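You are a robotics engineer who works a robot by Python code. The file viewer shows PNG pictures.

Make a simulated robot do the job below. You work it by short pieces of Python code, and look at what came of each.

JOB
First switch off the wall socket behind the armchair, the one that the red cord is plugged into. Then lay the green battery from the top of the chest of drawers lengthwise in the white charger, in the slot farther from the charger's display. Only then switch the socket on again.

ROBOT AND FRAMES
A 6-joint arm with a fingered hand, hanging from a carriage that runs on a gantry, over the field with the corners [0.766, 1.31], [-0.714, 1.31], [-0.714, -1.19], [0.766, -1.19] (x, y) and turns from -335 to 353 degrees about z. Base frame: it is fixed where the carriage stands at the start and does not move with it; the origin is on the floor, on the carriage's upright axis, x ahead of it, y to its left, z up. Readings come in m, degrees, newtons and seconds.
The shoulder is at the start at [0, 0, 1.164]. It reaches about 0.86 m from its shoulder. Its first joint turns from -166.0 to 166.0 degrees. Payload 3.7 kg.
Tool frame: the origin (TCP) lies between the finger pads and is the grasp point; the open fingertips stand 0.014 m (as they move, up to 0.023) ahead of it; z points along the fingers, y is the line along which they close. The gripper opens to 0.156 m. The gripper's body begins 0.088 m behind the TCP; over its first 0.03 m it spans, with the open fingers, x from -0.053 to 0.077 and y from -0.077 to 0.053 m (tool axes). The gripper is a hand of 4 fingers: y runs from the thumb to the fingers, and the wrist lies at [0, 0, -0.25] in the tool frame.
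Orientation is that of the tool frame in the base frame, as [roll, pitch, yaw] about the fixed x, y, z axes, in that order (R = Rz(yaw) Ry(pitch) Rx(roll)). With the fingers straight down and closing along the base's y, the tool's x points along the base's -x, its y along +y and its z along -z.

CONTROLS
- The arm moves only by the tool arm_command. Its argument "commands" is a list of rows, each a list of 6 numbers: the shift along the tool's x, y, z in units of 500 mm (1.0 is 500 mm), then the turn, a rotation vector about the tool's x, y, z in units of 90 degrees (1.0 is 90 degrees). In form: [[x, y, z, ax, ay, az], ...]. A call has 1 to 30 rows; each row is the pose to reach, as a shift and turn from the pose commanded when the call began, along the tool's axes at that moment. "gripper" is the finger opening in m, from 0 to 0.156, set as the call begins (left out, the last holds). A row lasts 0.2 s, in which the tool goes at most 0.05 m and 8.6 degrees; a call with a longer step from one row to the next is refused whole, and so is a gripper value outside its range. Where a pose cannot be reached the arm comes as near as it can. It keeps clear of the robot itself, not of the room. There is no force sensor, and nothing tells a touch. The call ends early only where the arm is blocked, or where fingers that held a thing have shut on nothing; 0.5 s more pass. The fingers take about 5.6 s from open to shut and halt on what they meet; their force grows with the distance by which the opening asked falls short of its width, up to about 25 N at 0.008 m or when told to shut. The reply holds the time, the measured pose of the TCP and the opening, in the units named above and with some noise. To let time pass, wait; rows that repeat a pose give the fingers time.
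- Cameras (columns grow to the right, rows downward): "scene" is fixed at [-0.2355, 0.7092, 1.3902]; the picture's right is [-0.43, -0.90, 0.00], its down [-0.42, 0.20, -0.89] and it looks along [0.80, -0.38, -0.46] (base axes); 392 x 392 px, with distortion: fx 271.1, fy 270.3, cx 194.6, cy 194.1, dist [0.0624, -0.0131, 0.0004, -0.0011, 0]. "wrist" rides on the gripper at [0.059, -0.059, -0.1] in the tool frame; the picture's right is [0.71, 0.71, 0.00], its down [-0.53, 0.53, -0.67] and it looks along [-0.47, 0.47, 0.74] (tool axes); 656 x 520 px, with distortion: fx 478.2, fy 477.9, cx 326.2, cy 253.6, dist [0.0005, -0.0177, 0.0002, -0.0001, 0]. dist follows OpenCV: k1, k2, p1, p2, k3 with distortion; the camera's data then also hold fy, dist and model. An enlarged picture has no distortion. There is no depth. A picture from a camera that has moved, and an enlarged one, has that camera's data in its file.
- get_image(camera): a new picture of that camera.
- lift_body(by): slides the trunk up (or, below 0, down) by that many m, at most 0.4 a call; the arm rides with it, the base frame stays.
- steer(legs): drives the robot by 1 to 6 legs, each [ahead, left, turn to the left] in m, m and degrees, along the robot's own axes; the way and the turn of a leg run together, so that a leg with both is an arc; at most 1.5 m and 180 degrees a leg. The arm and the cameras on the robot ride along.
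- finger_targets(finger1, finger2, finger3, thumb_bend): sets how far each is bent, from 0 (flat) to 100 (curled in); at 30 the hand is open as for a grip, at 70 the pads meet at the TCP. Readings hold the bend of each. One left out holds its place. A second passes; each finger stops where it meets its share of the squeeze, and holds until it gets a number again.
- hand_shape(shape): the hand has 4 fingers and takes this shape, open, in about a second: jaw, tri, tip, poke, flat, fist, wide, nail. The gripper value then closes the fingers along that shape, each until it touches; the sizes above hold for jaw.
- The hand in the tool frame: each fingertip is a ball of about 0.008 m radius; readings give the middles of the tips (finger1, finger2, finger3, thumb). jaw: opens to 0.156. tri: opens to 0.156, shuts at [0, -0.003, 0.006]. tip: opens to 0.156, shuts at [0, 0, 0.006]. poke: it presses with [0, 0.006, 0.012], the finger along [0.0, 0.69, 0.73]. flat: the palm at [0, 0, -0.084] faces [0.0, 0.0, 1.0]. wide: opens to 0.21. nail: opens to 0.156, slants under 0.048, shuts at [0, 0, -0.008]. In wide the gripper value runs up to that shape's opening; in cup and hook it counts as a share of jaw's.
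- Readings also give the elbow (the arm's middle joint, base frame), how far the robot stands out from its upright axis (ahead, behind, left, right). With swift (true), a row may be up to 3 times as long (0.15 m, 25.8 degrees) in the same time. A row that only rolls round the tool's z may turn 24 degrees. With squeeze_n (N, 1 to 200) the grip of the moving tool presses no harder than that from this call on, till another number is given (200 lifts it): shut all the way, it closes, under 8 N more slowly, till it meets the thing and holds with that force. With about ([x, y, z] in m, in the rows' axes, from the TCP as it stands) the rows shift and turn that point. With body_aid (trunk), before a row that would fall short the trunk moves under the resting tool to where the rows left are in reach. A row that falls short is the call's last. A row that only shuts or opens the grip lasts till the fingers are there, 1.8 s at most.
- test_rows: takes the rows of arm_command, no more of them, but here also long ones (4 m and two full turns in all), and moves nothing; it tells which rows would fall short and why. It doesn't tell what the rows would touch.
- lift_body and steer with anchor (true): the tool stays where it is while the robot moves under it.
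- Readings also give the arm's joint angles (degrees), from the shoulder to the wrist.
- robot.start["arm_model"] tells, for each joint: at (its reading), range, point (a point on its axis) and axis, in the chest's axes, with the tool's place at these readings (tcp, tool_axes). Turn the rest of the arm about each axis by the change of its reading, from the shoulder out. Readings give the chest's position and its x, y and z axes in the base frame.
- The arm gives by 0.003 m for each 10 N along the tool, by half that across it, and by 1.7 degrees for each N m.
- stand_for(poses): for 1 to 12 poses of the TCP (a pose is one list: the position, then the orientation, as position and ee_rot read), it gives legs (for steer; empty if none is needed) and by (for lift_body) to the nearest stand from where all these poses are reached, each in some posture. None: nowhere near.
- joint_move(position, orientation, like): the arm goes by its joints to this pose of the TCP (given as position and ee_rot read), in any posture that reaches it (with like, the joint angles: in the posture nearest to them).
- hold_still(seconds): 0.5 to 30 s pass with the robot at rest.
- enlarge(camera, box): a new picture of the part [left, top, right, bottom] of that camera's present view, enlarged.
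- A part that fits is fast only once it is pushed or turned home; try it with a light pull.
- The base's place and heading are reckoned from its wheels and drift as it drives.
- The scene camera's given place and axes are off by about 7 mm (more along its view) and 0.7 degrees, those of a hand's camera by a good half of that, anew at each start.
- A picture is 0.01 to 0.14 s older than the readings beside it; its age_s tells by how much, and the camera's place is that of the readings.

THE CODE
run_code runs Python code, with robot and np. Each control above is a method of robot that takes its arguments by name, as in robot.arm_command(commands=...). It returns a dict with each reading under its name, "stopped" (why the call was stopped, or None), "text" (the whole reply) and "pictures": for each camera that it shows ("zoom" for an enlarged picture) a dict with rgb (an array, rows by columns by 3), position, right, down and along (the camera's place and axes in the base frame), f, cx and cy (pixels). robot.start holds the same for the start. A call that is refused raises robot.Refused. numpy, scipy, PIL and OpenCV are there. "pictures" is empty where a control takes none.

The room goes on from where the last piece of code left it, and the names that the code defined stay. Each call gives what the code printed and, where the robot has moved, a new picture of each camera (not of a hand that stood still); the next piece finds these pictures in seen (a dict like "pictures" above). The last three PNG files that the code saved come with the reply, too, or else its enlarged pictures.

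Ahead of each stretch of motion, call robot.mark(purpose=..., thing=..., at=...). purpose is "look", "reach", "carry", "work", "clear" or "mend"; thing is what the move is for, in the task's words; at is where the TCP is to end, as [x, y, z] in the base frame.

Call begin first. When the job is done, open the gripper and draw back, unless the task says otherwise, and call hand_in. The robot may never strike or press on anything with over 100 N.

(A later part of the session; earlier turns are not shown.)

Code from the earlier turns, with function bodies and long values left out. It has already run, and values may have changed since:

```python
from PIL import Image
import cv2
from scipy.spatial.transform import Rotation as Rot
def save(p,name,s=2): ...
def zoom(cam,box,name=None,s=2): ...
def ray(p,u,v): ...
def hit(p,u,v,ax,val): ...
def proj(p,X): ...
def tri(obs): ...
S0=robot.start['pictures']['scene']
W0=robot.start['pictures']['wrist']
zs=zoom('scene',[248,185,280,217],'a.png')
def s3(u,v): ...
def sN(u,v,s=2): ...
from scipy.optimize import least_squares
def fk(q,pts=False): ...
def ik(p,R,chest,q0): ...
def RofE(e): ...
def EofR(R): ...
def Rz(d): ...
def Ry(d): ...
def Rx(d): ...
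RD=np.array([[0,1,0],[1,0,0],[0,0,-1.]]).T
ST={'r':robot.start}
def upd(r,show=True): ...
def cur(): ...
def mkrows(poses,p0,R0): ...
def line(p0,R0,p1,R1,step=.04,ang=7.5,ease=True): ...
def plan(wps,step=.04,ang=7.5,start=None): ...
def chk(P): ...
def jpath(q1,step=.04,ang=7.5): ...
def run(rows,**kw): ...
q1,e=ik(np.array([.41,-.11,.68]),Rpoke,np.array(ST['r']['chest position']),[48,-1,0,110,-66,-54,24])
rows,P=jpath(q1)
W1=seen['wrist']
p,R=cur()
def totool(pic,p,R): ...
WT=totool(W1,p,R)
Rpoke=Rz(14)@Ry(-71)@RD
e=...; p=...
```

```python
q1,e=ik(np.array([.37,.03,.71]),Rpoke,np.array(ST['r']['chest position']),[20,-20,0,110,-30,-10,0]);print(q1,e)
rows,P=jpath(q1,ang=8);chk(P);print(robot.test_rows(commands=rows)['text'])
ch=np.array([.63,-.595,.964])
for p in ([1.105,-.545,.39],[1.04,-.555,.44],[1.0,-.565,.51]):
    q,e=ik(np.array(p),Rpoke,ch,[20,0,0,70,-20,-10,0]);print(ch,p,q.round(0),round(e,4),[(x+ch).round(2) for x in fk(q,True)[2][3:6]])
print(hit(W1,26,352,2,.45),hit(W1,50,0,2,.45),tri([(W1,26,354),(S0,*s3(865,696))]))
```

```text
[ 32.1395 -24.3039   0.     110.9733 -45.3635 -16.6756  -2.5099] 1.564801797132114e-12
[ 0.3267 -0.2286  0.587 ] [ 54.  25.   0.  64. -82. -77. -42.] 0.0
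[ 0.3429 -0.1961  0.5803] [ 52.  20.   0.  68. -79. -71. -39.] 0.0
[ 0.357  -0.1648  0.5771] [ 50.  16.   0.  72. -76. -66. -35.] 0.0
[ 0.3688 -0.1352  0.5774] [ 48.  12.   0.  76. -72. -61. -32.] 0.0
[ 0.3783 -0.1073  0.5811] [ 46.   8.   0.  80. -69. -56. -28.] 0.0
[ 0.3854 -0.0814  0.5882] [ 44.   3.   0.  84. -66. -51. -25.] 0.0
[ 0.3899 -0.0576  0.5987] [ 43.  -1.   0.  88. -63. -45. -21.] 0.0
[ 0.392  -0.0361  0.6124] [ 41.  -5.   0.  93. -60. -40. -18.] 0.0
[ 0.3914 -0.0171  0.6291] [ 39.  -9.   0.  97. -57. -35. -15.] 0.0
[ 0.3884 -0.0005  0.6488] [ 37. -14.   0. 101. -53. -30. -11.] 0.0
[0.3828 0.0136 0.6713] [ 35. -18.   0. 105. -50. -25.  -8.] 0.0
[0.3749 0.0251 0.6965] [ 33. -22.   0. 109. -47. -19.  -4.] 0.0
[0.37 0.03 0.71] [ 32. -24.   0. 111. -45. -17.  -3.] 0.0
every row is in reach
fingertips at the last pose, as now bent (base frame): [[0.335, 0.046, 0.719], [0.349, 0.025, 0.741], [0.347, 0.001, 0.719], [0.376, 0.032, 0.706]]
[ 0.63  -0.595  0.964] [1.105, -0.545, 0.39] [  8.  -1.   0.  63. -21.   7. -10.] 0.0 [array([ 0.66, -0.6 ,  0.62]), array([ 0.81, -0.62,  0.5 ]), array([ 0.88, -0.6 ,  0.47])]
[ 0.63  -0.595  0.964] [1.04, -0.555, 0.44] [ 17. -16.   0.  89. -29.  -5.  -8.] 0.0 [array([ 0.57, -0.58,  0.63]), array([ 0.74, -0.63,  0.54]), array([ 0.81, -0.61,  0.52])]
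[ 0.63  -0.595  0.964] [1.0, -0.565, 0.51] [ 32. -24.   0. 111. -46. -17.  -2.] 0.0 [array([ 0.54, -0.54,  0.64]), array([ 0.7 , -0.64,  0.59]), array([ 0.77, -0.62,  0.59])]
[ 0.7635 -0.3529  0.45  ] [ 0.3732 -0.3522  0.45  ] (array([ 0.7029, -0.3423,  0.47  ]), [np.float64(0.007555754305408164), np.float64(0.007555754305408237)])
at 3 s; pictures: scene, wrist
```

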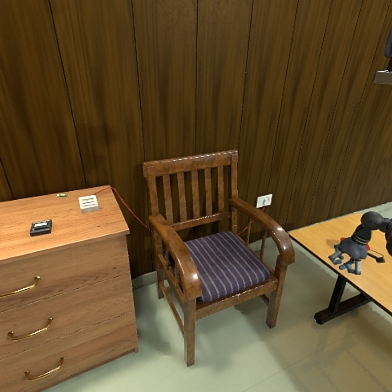

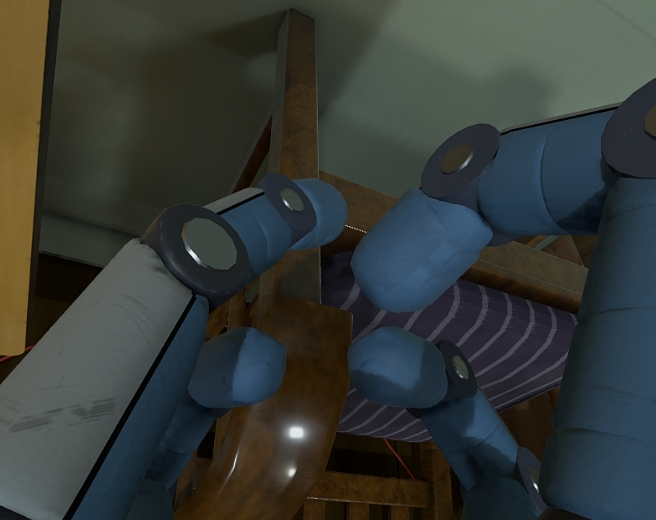

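```python
robot.mark(purpose='reach',thing='wall socket switch',at=[1.0,-.565,.71])
run(rows)
r=upd(robot.steer(legs=[[.635,-.595,0]]));print(r['text'])
z=zoom('scene',[230,100,392,262],'a.png',2.5)
```

```text
{'stopped': None, 'clock': 6.0, 'position': [0.3702, 0.0308, 0.7069], 'ee_rot': [109.5, 0.0, 104.4], 'grip_width': 0.0001, 'bend': [76.0, 76.0, 76.0, 89.0], 'joint angles': [31.9, -24.2, 0.0, 110.9, -45.3, -17.1, -2.4], 'robot x, y, heading': [-0.0033, -0.0014, -0.0], 'chest position': [-0.0005, 0.0, 1.1645]}
fingertips: [[0.0227, -0.0001, -0.0321], [0.0, 0.023, -0.0315], [-0.0231, -0.0004, -0.0322], [-0.0001, 0.0002, 0.0056]]
{'stopped': None, 'clock': 10.7, 'position': [1.0072, -0.5682, 0.7071], 'ee_rot': [109.5, 0.0, 104.2], 'grip_width': 0.0001, 'bend': [76.0, 76.0, 76.0, 89.0], 'joint angles': [32.0, -24.2, 0.0, 110.8, -45.4, -17.1, -2.5], 'robot x, y, heading': [0.6349, -0.5983, -0.0], 'chest position': [0.6377, -0.5986, 1.1637]}
clock: 10.7
position: [1.0072, -0.5682, 0.7071]
ee_rot: [109.5, 0.0, 104.2]
grip_width: 0.0001
shape: poke
bend: [76.0, 76.0, 76.0, 89.0]
fingertips: [[0.0227, -0.0001, -0.0321], [0.0, 0.023, -0.0315], [-0.0231, -0.0004, -0.0322], [-0.0001, 0.0002, 0.0056]]
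joint angles: [32.0, -24.2, 0.0, 110.8, -45.4, -17.1, -2.5]
elbow: [0.5447, -0.5439, 0.8407]
trunk travel left (down, up): [-0.231, 0.448]
robot x, y, heading: [0.6349, -0.5983, -0.0]
stands out: [0.388, 0.16, 0.122, 0.094]
chest position: [0.6377, -0.5986, 1.1637]
chest axes: [[1.0, -0.0015, -0.0001], [0.0015, 1.0, -0.0001], [0.0001, 0.0001, 1.0]]
at 11 s; pictures: scene, wrist, a.png
```

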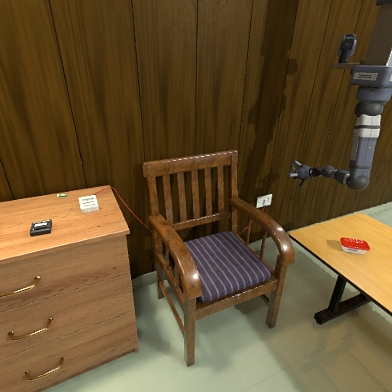

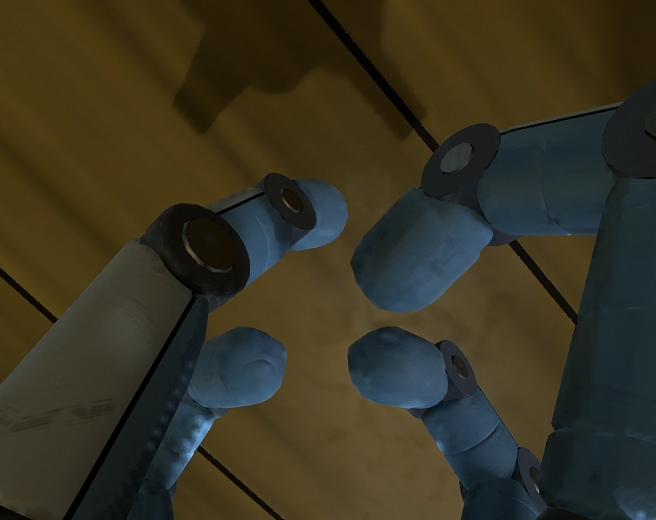

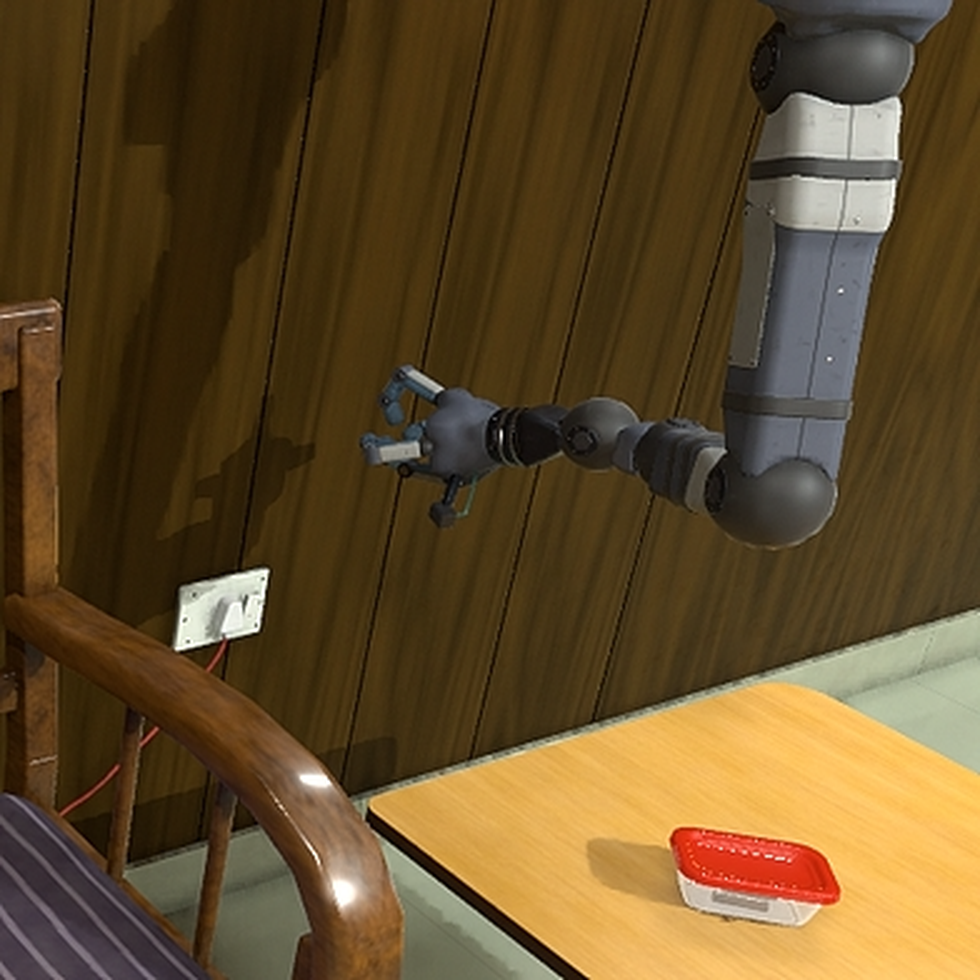

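```python
W2=seen['wrist'];Z2=z;r2=ST['r']
robot.mark(purpose='reach',thing='wall socket switch',at=[1.007,-.568,.507])
r=upd(robot.lift_body(by=-.2))
W3=robot.get_image(camera='wrist')['pictures']['wrist'];r3=r
Z3=zoom('scene',[245,165,315,235],'a.png',2.5)
p,R=cur()
for t in r['fingertips']: print((proj(Z3,p+R@t)+.5)*2.5)
```

```text
{'stopped': None, 'clock': 13.5, 'position': [1.0075, -0.5684, 0.5089], 'ee_rot': [109.4, 0.0, 104.2], 'grip_width': 0.0001, 'bend': [76.0, 76.0, 76.0, 89.0], 'joint angles': [31.9, -24.2, 0.0, 111.2, -45.4, -17.3, -2.3], 'robot x, y, heading': [0.6351, -0.5985, -0.0], 'chest position': [0.6372, -0.5996, 0.9642]}
[568.2971 432.0288]
[587.3611 373.1927]
[622.1557 404.7841]
[529.088  414.1506]
at 13 s; pictures: scene, wrist, a.png
```

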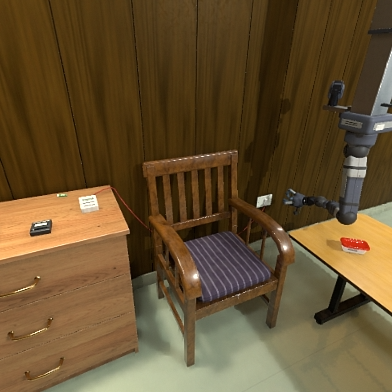

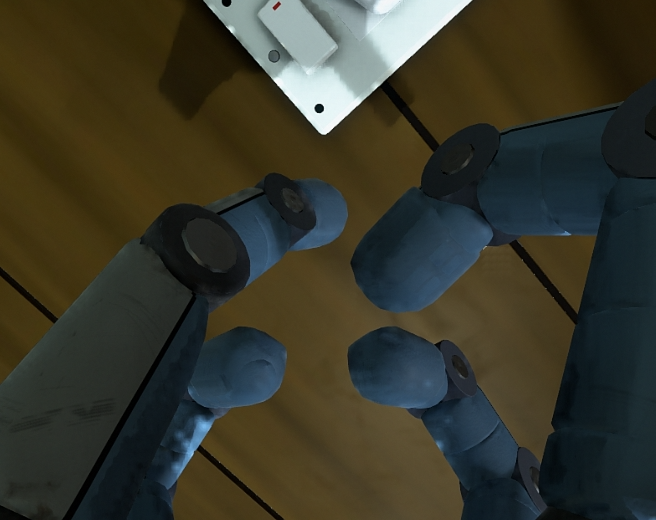

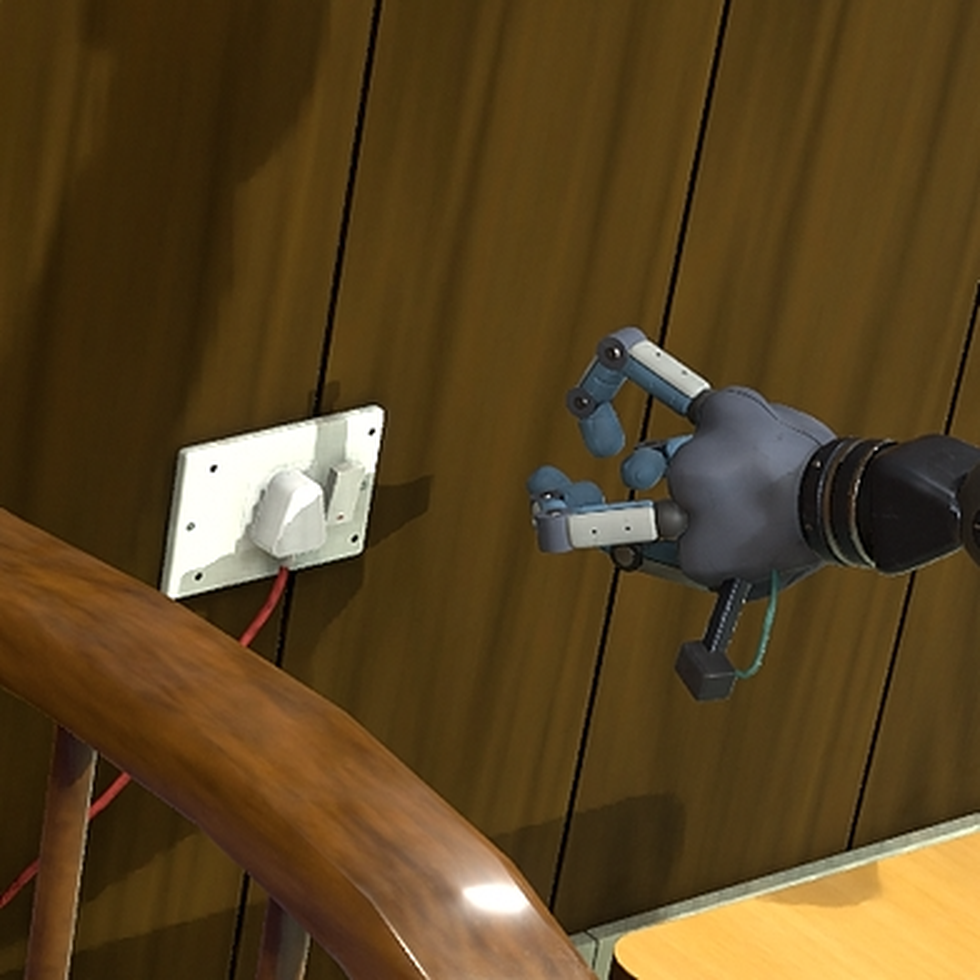

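```python
def bright(rgb,g=.6): return (255*(rgb/255.)**g).astype(np.uint8)
def crop(p,box,name,s=4,g=1,marks=(),grid=None):
    im=cv2.resize(bright(p['rgb'],g)[box[1]:box[3],box[0]:box[2]],None,fx=s,fy=s,interpolation=cv2.INTER_CUBIC)
    im=np.ascontiguousarray(im)
    for m in marks:
        c=(int(round((m[0]-box[0]+.5)*s-.5)),int(round((m[1]-box[1]+.5)*s-.5)))
        cv2.drawMarker(im,c,(255,0,0),cv2.MARKER_CROSS,12,1)
        if len(m)>2: cv2.circle(im,c,int(m[2]*s),(255,0,0),1)
    Image.fromarray(im).save(name)
    return lambda u,v:((u+.5)/s-.5+box[0],(v+.5)/s-.5+box[1])
ca=crop(W1,[160,110,560,520],'a.png',3,.7)
cb=crop(W0,[60,310,220,520],'b.png',4,.7)
cc=crop(W0,[420,310,580,520],'c.png',4,.7)
```

```text
at 13 s; pictures: a.png, b.png, c.png
```

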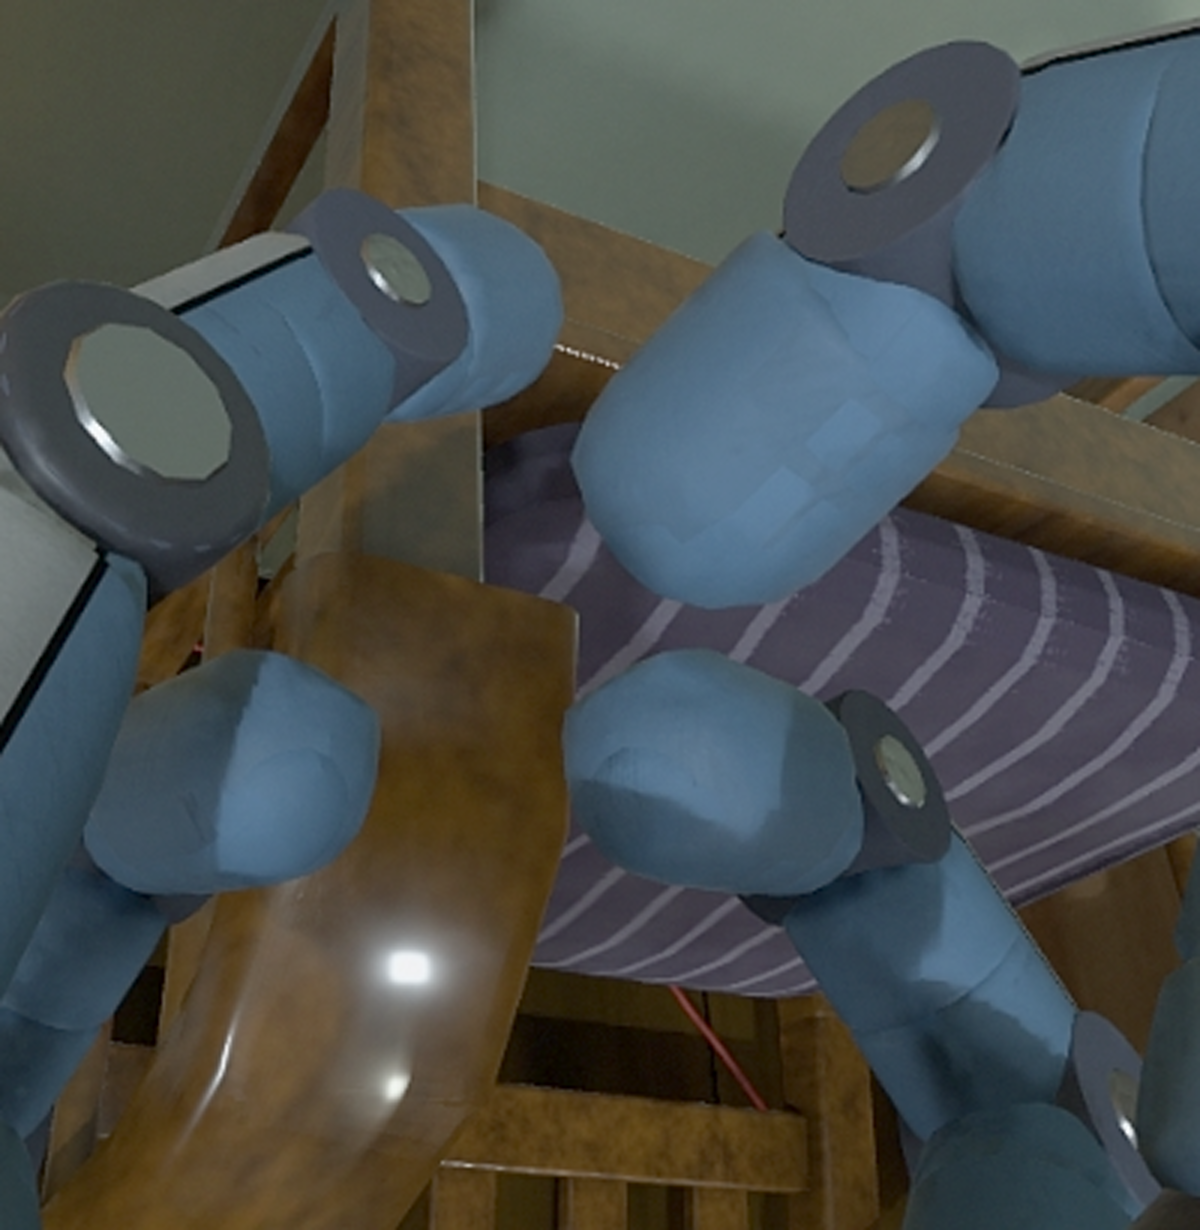

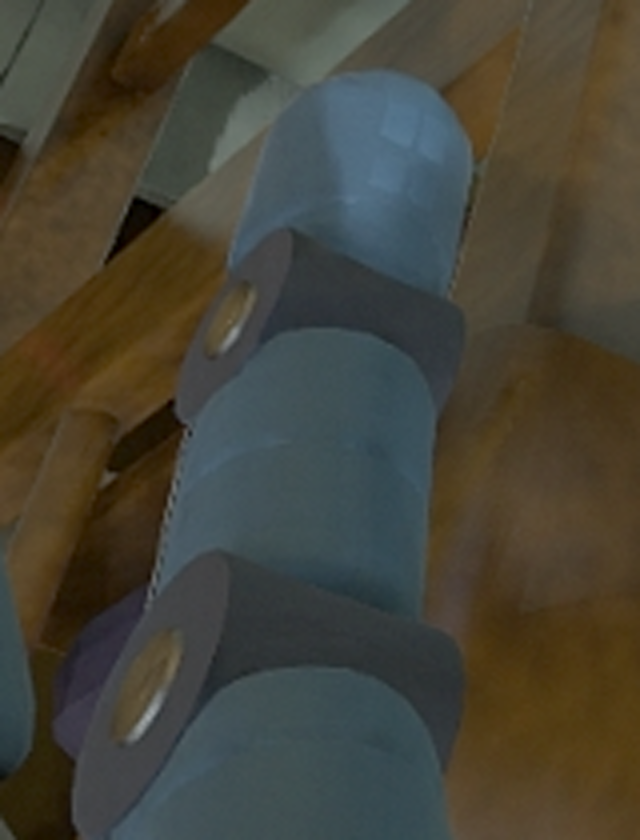

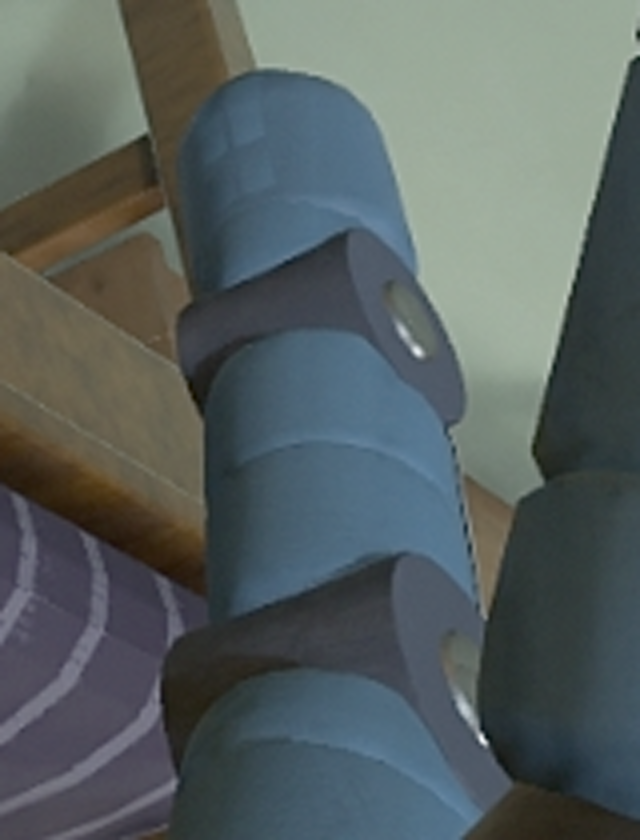

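```python
WN=dict(W0);p0=np.array(robot.start['position']);R0=RofE(robot.start['ee_rot'])
WN=totool(W0,p0,R0);print(WN['position'],WN['right'],WN['down'],WN['along'])
WN['position']=np.array([.0592,-.0592,-.0998]);WN['right']=np.array([1,1,0])/2**.5
WN['along']=np.array([-.4724,.4724,.7441]);WN['along']/=np.linalg.norm(WN['along']);WN['down']=np.cross(WN['along'],WN['right'])
def camT(x):
    d=dict(WN);Rr=Rot.from_rotvec(x[3:6]).as_matrix();d['position']=WN['position']+x[:3]
    for k in ('right','down','along'): d[k]=Rr@WN[k]
    return d
TIPS=[([0.0229,0,-0.032],ca(705,480),3),([0,.0229,-.032],ca(670,775),2),([-.0229,0,-.032],ca(275,775),2),([0,0,.0056],ca(472,303),2),([-.086,0,.006],cb(375,160),1.5),([0,.086,.006],cc(277,160),1.5)]
def fcal(x):
    c=camT(x);res=[(proj(c,X)-uv)/s for X,uv,s in TIPS]
    w,r1,z1,r2_,z2=x[6:11]
    res+=[(proj(c,[r1,-w,z1])-ca(888,145))/.7,(proj(c,[w,r1,z1])-ca(902,768))/.7,(proj(c,[-r2_,-w,z2])-cb(228,320))/.5,(proj(c,[w,r2_,z2])-cc(412,318))/.5]
    return np.r_[np.concatenate(res),x[:3]/.003,x[3:6]/np.radians(.35),(w-.0095)/.002]
s=least_squares(fcal,np.r_[np.zeros(6),.009,.044,-.021,.084,-.018],x_scale=.001);XC=s.x;print(XC,np.degrees(XC[3:6]),s.fun.round(1))
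def fixw(pic,x=None):
    x=XC if x is None else x
    B=np.array([pic['right'],pic['down'],pic['along']]).T;A=np.array([WN['right'],WN['down'],WN['along']]).T
    R=Rot.from_matrix(B@A.T).as_matrix();c=camT(x);d=dict(pic);d['position']=pic['position']+R@x[:3]
    for k in ('right','down','along'): d[k]=R@c[k]
    d['Rt']=R;d['pt']=pic['position']-R@WN['position']
    return d
p,R=cur()
# scene rotation fix from the fingertips
obs=[(p+R@np.array(r3['fingertips'][3]),sN(548,486,2.5)),(p+R@np.array(r3['fingertips'][1]),sN(607,440,2.5)),(p+R@np.array(r3['fingertips'][2]),sN(641,471,2.5))]
def fixs(pic,rv=None):
    Rr=Rot.from_rotvec(SRV if rv is None else rv).as_matrix();d=dict(pic)
    for k in ('right','down','along'): d[k]=Rr@pic[k]
    return d
s=least_squares(lambda v:np.r_[np.concatenate([proj(fixs(Z3,v),X)-uv for X,uv in obs]),v/.012],np.zeros(3));SRV=s.x;print(np.degrees(SRV),s.fun)
w=fixw(W3);print(w['pt'],p)
print('red',tri([(w,276.5,6),(fixs(zs),*sN(511,414))]))
print('screw tr',tri([(w,319,108),(fixs(zs),*sN(567,264))]))
print('screw mid',tri([(w,274,56),(fixs(zs),*sN(553,358))]))
print('screw br',tri([(w,227,2),(fixs(zs),*sN(537,452))]))
ZW3=zoom('wrist',[200,0,400,158],'a.png',1.5)
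```

```text
[ 0.059  -0.0596 -0.0997] [0.7089 0.7054 0.0001] [-0.5247  0.5275 -0.6681] [-0.4713  0.4735  0.744 ]
[-0.0003  0.0038  0.0009 -0.0027 -0.0031  0.0025  0.0087  0.0439 -0.0259
  0.0813 -0.0164] [-0.1533 -0.1771  0.1448] [ 1.  -0.2  0.8 -0.9 -0.9 -0.9  0.6  2.9 -0.7 -0.1 -0.1 -0.4 -0.1 -0.1
 -0.1  0.2  0.  -0.   0.   0.  -0.1  1.3  0.3 -0.4 -0.5  0.4 -0.4]
[-0.3443 -0.9813  0.2384] [ 0.0563 -1.4436 -0.2565  0.5498  0.1833  0.8109 -0.5008 -1.4273  0.3468]
[ 1.0081 -0.57    0.5072] [ 1.0075 -0.5684  0.5089]
red (array([ 1.1287, -0.5422,  0.4356]), [np.float64(0.001024819189947889), np.float64(0.0010248191899475748)])
screw tr (array([ 1.1315, -0.5582,  0.4819]), [np.float64(0.0010042648885124027), np.float64(0.0010042648885123435)])
screw mid (array([ 1.1316, -0.5582,  0.4497]), [np.float64(0.001039099265981558), np.float64(0.0010390992659818265)])
screw br (array([ 1.1324, -0.558 ,  0.4174]), [np.float64(0.0006245833581300285), np.float64(0.0006245833581299046)])
at 13 s; pictures: a.png
```

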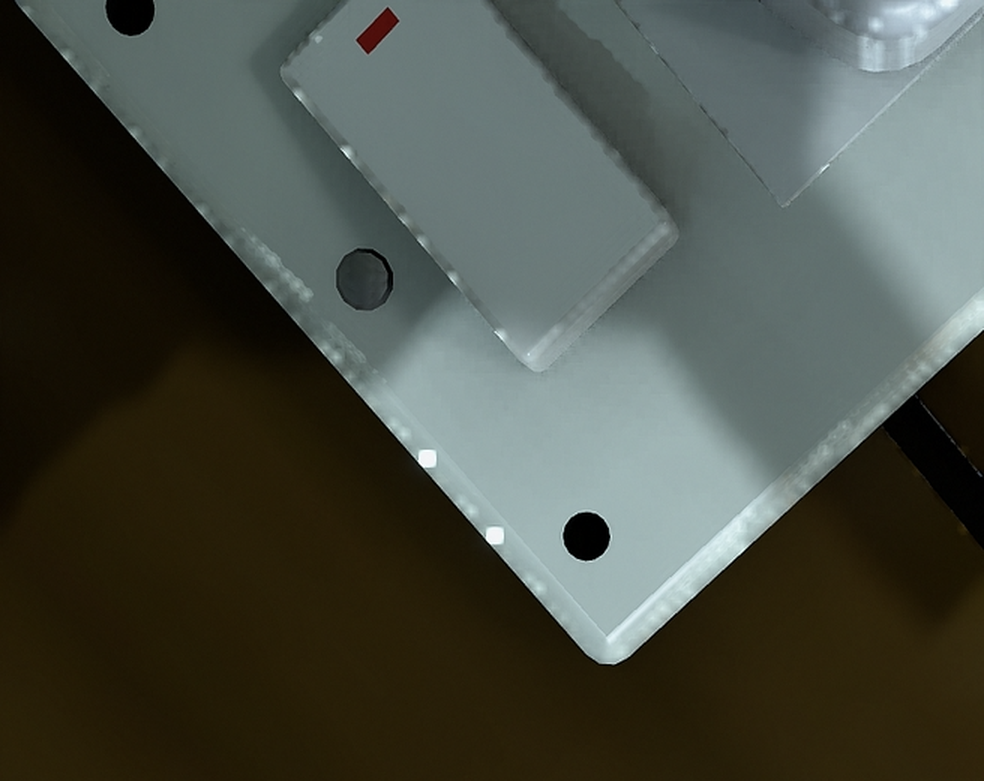

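```python
tgt=[1.065,-.544,.466]
robot.mark(purpose='reach',thing='wall socket switch',at=tgt)
rows,P=plan([(tgt,Rpoke)],step=.025)
r4=run(rows)
W4=robot.get_image(camera='wrist')['pictures']['wrist']
ZW4=zoom('wrist',[180,20,480,258],'a.png',1.5)
Z4=zoom('scene',[245,175,295,225],'b.png',2.5)
```

```text
{'stopped': None, 'clock': 14.8, 'position': [1.0653, -0.5457, 0.4647], 'ee_rot': [109.4, 0.0, 104.2], 'grip_width': 0.0001, 'bend': [76.0, 76.0, 76.0, 89.0], 'joint angles': [8.4, -14.8, 0.0, 94.9, -21.6, -10.2, -3.9], 'robot x, y, heading': [0.6351, -0.5985, -0.0], 'chest position': [0.6375, -0.5981, 0.9642]}
fingertips: [[0.0227, -0.0001, -0.0321], [0.0, 0.023, -0.0315], [-0.0231, -0.0004, -0.0322], [-0.0001, 0.0002, 0.0056]]
at 15 s; pictures: scene, wrist, a.png, b.png
```

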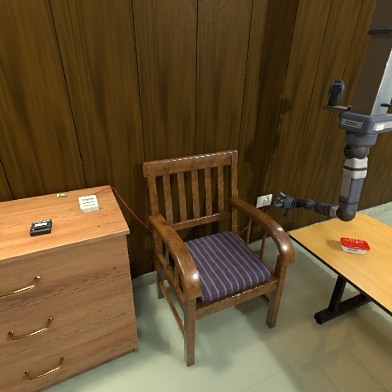

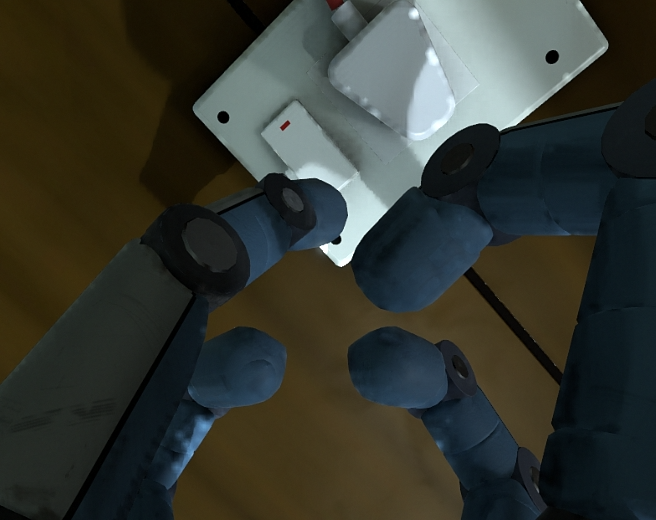

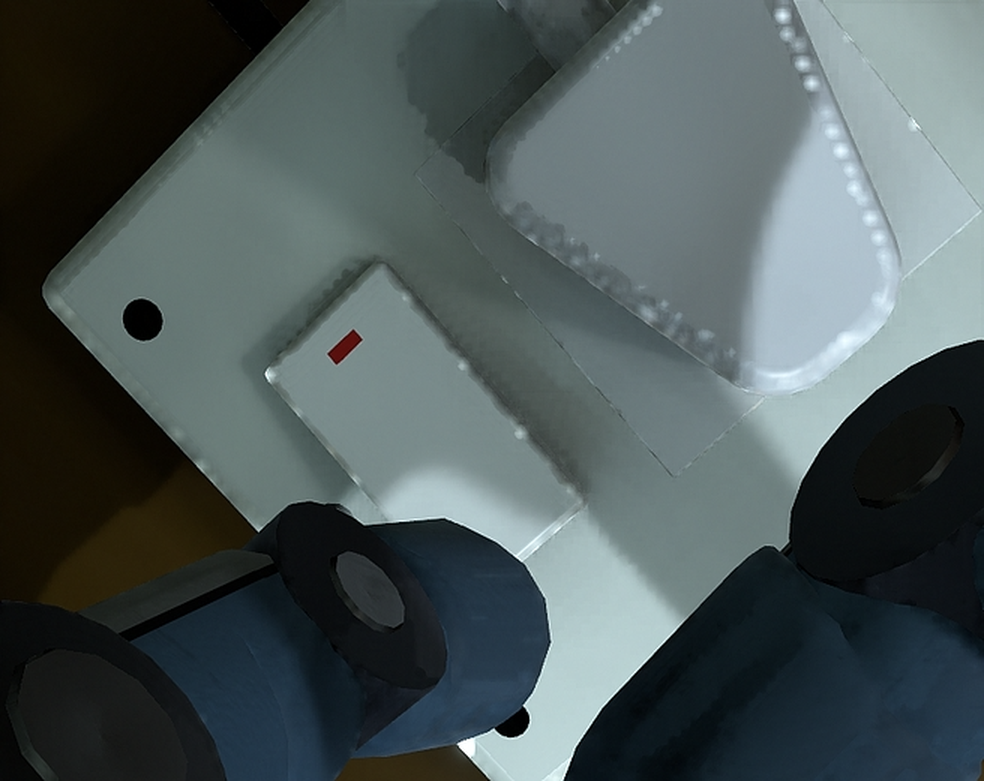

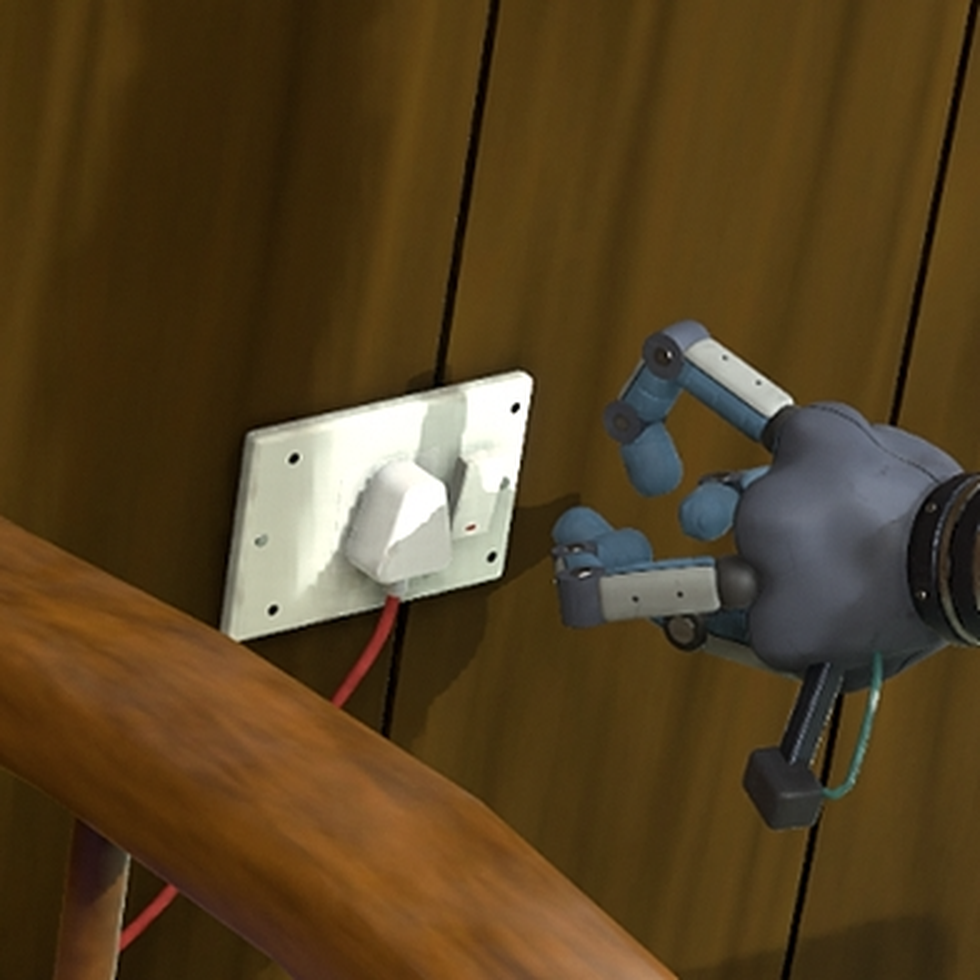

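```python
def avgpose(n=8):
    L=[robot.get_image(camera='wrist')['pictures']['wrist'] for i in range(n)]
    print('pos sd',np.std([l['position'] for l in L],0),'axis sd',np.std([l['along'] for l in L],0))
    return {k:np.mean([l[k] for l in L],0) for k in ('position','right','down','along')}
A4=avgpose();print(A4,ZW4['position'],W4['position'],ZW3['position'],W3['position'])
a=fixw(ZW3);b=fixw({**ZW4,**A4})
for n,u3,u4,us in (('red',(378,31),(345,347),(511,414)),('br',(130,12),(143,319),(537,452)),('tr',(586.5,536),(511,719),(567,264)),('sq',(785,207),(675,475),None),('rock BR',(283,73),(268,374),None),('rock TL',(672,226),(580,501),None)):
    o=[(a,*sN(*u3,1.5)),(b,*sN(*u4,1.5))];print(n,tri(o))
print(b['pt'],r4['position'])
for X in (1.125,1.13,1.135):
    print(X,[hit(a,*sN(*u,1.5),0,X) for u in ((586.5,536),(365,279),(130,12),(609,660))],[hit(fixw(W4),*u,0,X) for u in ((223,117),(335.5,239),(552,57),(192,108),(610,45))])
```

```text
pos sd [0. 0. 0.] axis sd [0. 0. 0.]
{'position': array([ 0.9409, -0.5162,  0.4414]), 'right': array([0.0542, 0.7424, 0.6677]), 'down': array([-0.3128, -0.6225,  0.7174]), 'along': array([ 0.9483, -0.2478,  0.1984])} [ 0.9409 -0.5162  0.4414] [ 0.9409 -0.5162  0.4414] [ 0.8833 -0.5405  0.4846] [ 0.8833 -0.5405  0.4846]
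red (array([ 1.1213, -0.5416,  0.4362]), [np.float64(0.00014398854354338327), np.float64(0.0001439885435432898)])
br (array([ 1.1269, -0.5577,  0.4181]), [np.float64(8.700318128967773e-05), np.float64(8.700318128980221e-05)])
tr (array([ 1.1255, -0.5574,  0.4813]), [np.float64(0.0001474057872907613), np.float64(0.00014740578729064747)])
sq (array([ 1.126 , -0.5236,  0.4719]), [np.float64(0.0001538551438588205), np.float64(0.00015385514385883557)])
rock BR (array([ 1.1232, -0.5505,  0.4324]), [np.float64(8.359799827130337e-05), np.float64(8.359799827115689e-05)])
rock TL (array([ 1.1202, -0.533 ,  0.4664]), [np.float64(0.0004281827528417364), np.float64(0.00042818275284166985)])
[ 1.0657 -0.5457  0.4641] [1.0653, -0.5457, 0.4647]
1.125 [array([ 1.125 , -0.5572,  0.4814]), array([ 1.125 , -0.5572,  0.4499]), array([ 1.125 , -0.5575,  0.4187]), array([ 1.125 , -0.5635,  0.4916])] [array([ 1.125 , -0.5574,  0.4183]), array([ 1.125 , -0.5575,  0.481 ]), array([ 1.125 , -0.4573,  0.4813]), array([ 1.125 , -0.5638,  0.4082]), array([ 1.125 , -0.4406,  0.4911])]
1.13 [array([ 1.13  , -0.5576,  0.4812]), array([ 1.13  , -0.5575,  0.4491]), array([ 1.13  , -0.5578,  0.4173]), array([ 1.13  , -0.564 ,  0.4917])] [array([ 1.13  , -0.5586,  0.4175]), array([ 1.13  , -0.5586,  0.482 ]), array([ 1.13  , -0.4557,  0.4823]), array([ 1.13  , -0.5651,  0.4072]), array([ 1.13  , -0.4385,  0.4924])]
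1.135 [array([ 1.135 , -0.5579,  0.4811]), array([ 1.135 , -0.5579,  0.4484]), array([ 1.135 , -0.5582,  0.4158]), array([ 1.135 , -0.5644,  0.4918])] [array([ 1.135 , -0.5597,  0.4168]), array([ 1.135 , -0.5598,  0.483 ]), array([ 1.135 , -0.4541,  0.4833]), array([ 1.135 , -0.5664,  0.4062]), array([ 1.135 , -0.4364,  0.4937])]
at 15 s; pictures: none, as the robot has not moved
```

```python
obs=[([1.126,-.5576,.4813],sN(567,264)),([1.126,-.5576,.4182],sN(537,452)),([1.126,-.457,.4813],sN(290,328)),([1.126,-.457,.4182],sN(264,517))]
s=least_squares(lambda v:np.r_[np.concatenate([proj(fixs(zs,v),X)-uv for X,uv in obs]),v/.012],np.zeros(3));print(np.degrees(s.x),s.fun)
zz=fixs(zs,s.x)
print('rocker TL',hit(zz,*sN(510,328),1,-.533),'BL',hit(zz,*sN(491,427),1,-.533),'TR',hit(zz,*sN(555,321),1,-.5505),'red',hit(zz,*sN(511,414),1,-.5417))
print('plug top',hit(zz,*sN(455,358),1,-.5015),'plug bottom',hit(zz,*sN(443,470),1,-.5015))
p,R=cur();print((proj(fixs(Z4,s.x),p+R@[0,0,.0056])+.5)*2.5, 'tip',p+R@[0,0,.0056])
SRV=s.x
```

```text
[-0.9259 -0.3389  0.5586] [-1.2358  0.9936 -0.6932 -1.0043  0.8711  0.5749  1.1023 -0.5939 -1.3466
 -0.4929  0.8125]
rocker TL [ 1.1181 -0.533   0.4694] BL [ 1.1197 -0.533   0.4348] TR [ 1.1186 -0.5505  0.4678] red [ 1.1215 -0.5417  0.4365]
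plug top [ 1.1048 -0.5015  0.4725] plug bottom [ 1.1027 -0.5015  0.4358]
[577.4408 525.0599] tip [ 1.0704 -0.5444  0.4628]
at 15 s; pictures: none, as the robot has not moved
```

```python
tgt=[1.112,-.5432,.4635]
robot.mark(purpose='work',thing='wall socket switch',at=tgt)
rows,P=plan([([1.095,-.5432,.4635],None,.016),(tgt,None,.0045)])
r5=run(rows)
ZW5=zoom('wrist',[160,60,460,298],'a.png',1.5)
Z5=zoom('scene',[248,185,280,217],'b.png',2)
zc2=zoom('scene',[70,185,110,225],'c.png',1.5)
```

```text
{'stopped': None, 'clock': 16.6, 'position': [1.1105, -0.5426, 0.4636], 'ee_rot': [109.0, -0.2, 104.0], 'grip_width': 0.0001, 'bend': [76.0, 76.0, 76.0, 90.0], 'joint angles': [5.9, -7.4, 0.0, 87.9, -19.3, -10.0, -3.2], 'robot x, y, heading': [0.635, -0.5985, -0.0], 'chest position': [0.6365, -0.5994, 0.9643]}
fingertips: [[0.0227, -0.0001, -0.0321], [0.0, 0.023, -0.0315], [-0.0231, -0.0004, -0.0322], [-0.0001, 0.0002, 0.0056]]
at 17 s; pictures: scene, wrist, a.png, b.png, c.png
```

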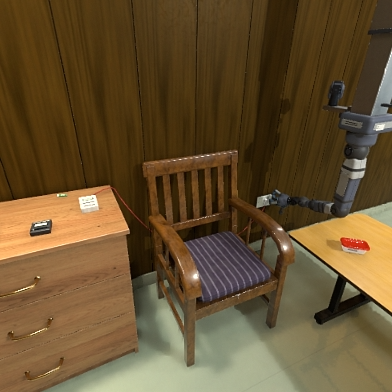

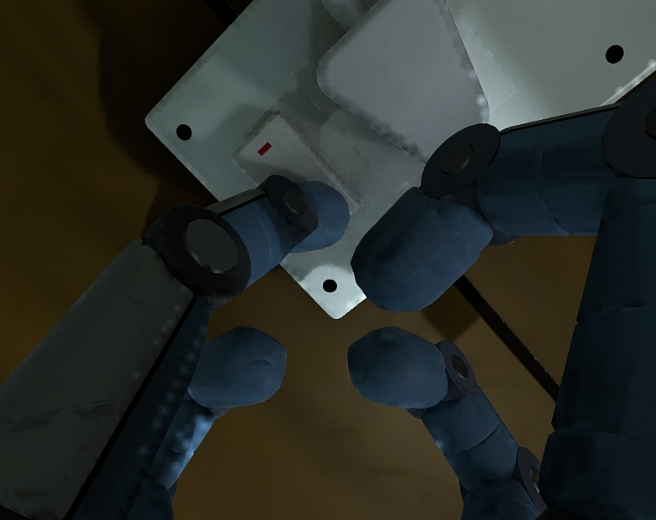

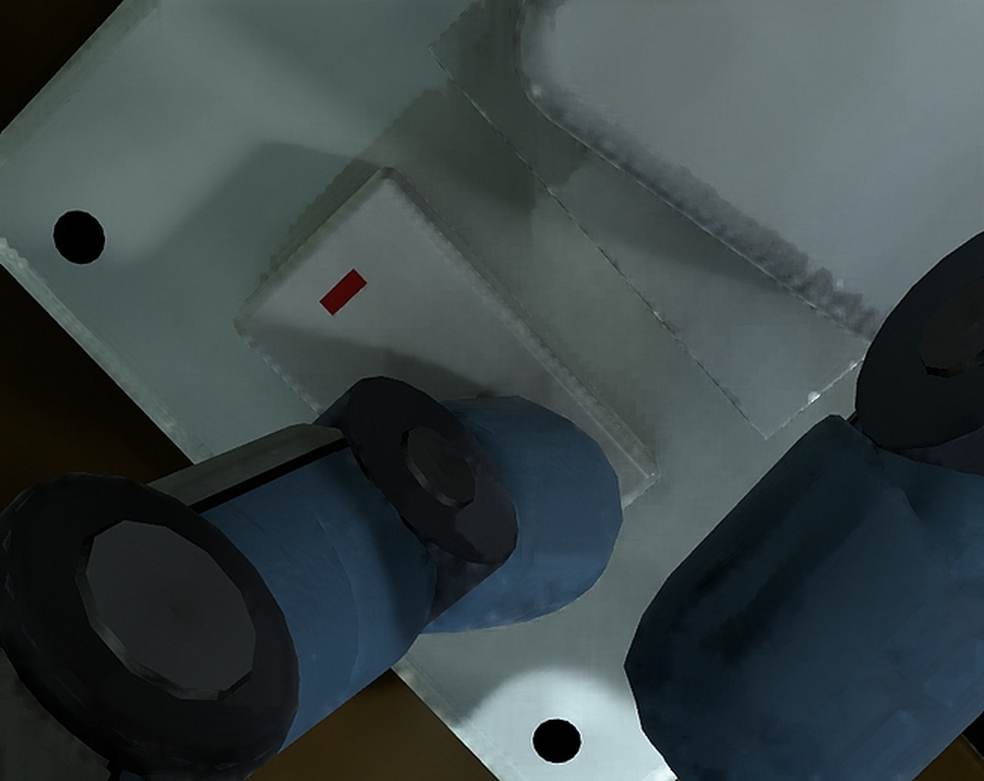

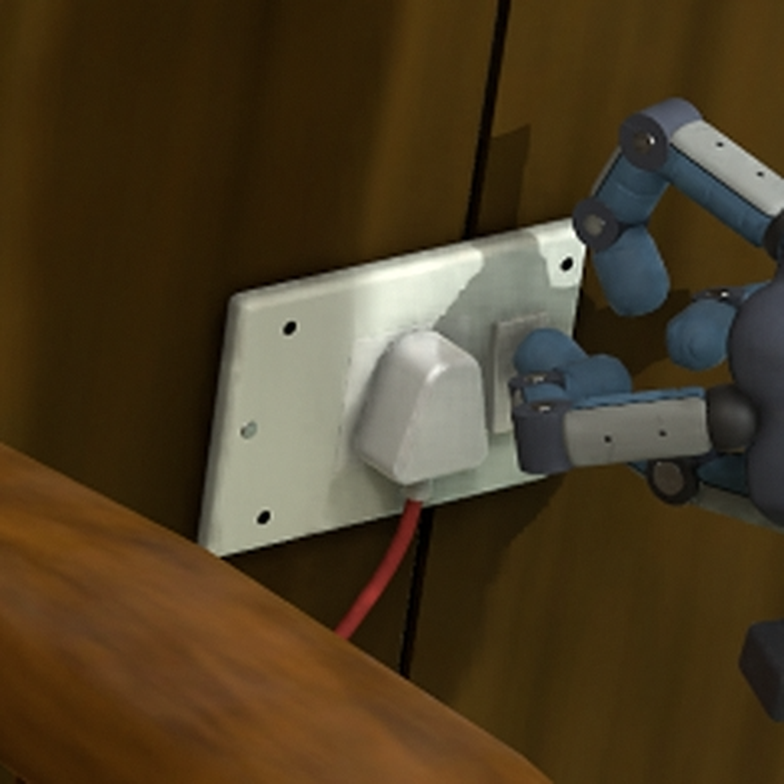

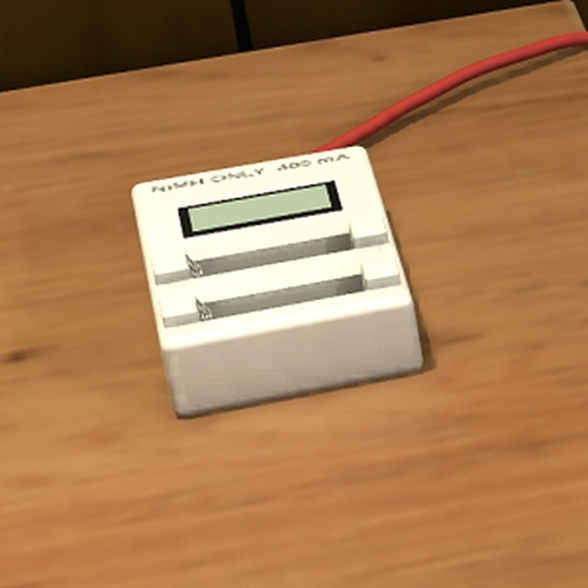

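```python
W5=seen['wrist']
zch=zoom('scene',[77,192,101,216],'a.png',2.5)
zb=zoom('scene',[52,185,72,205],'b.png',2.5)
zt=zoom('scene',[27,213,56,242],'c.png',2)
```

```text
at 17 s; pictures: a.png, b.png, c.png
```

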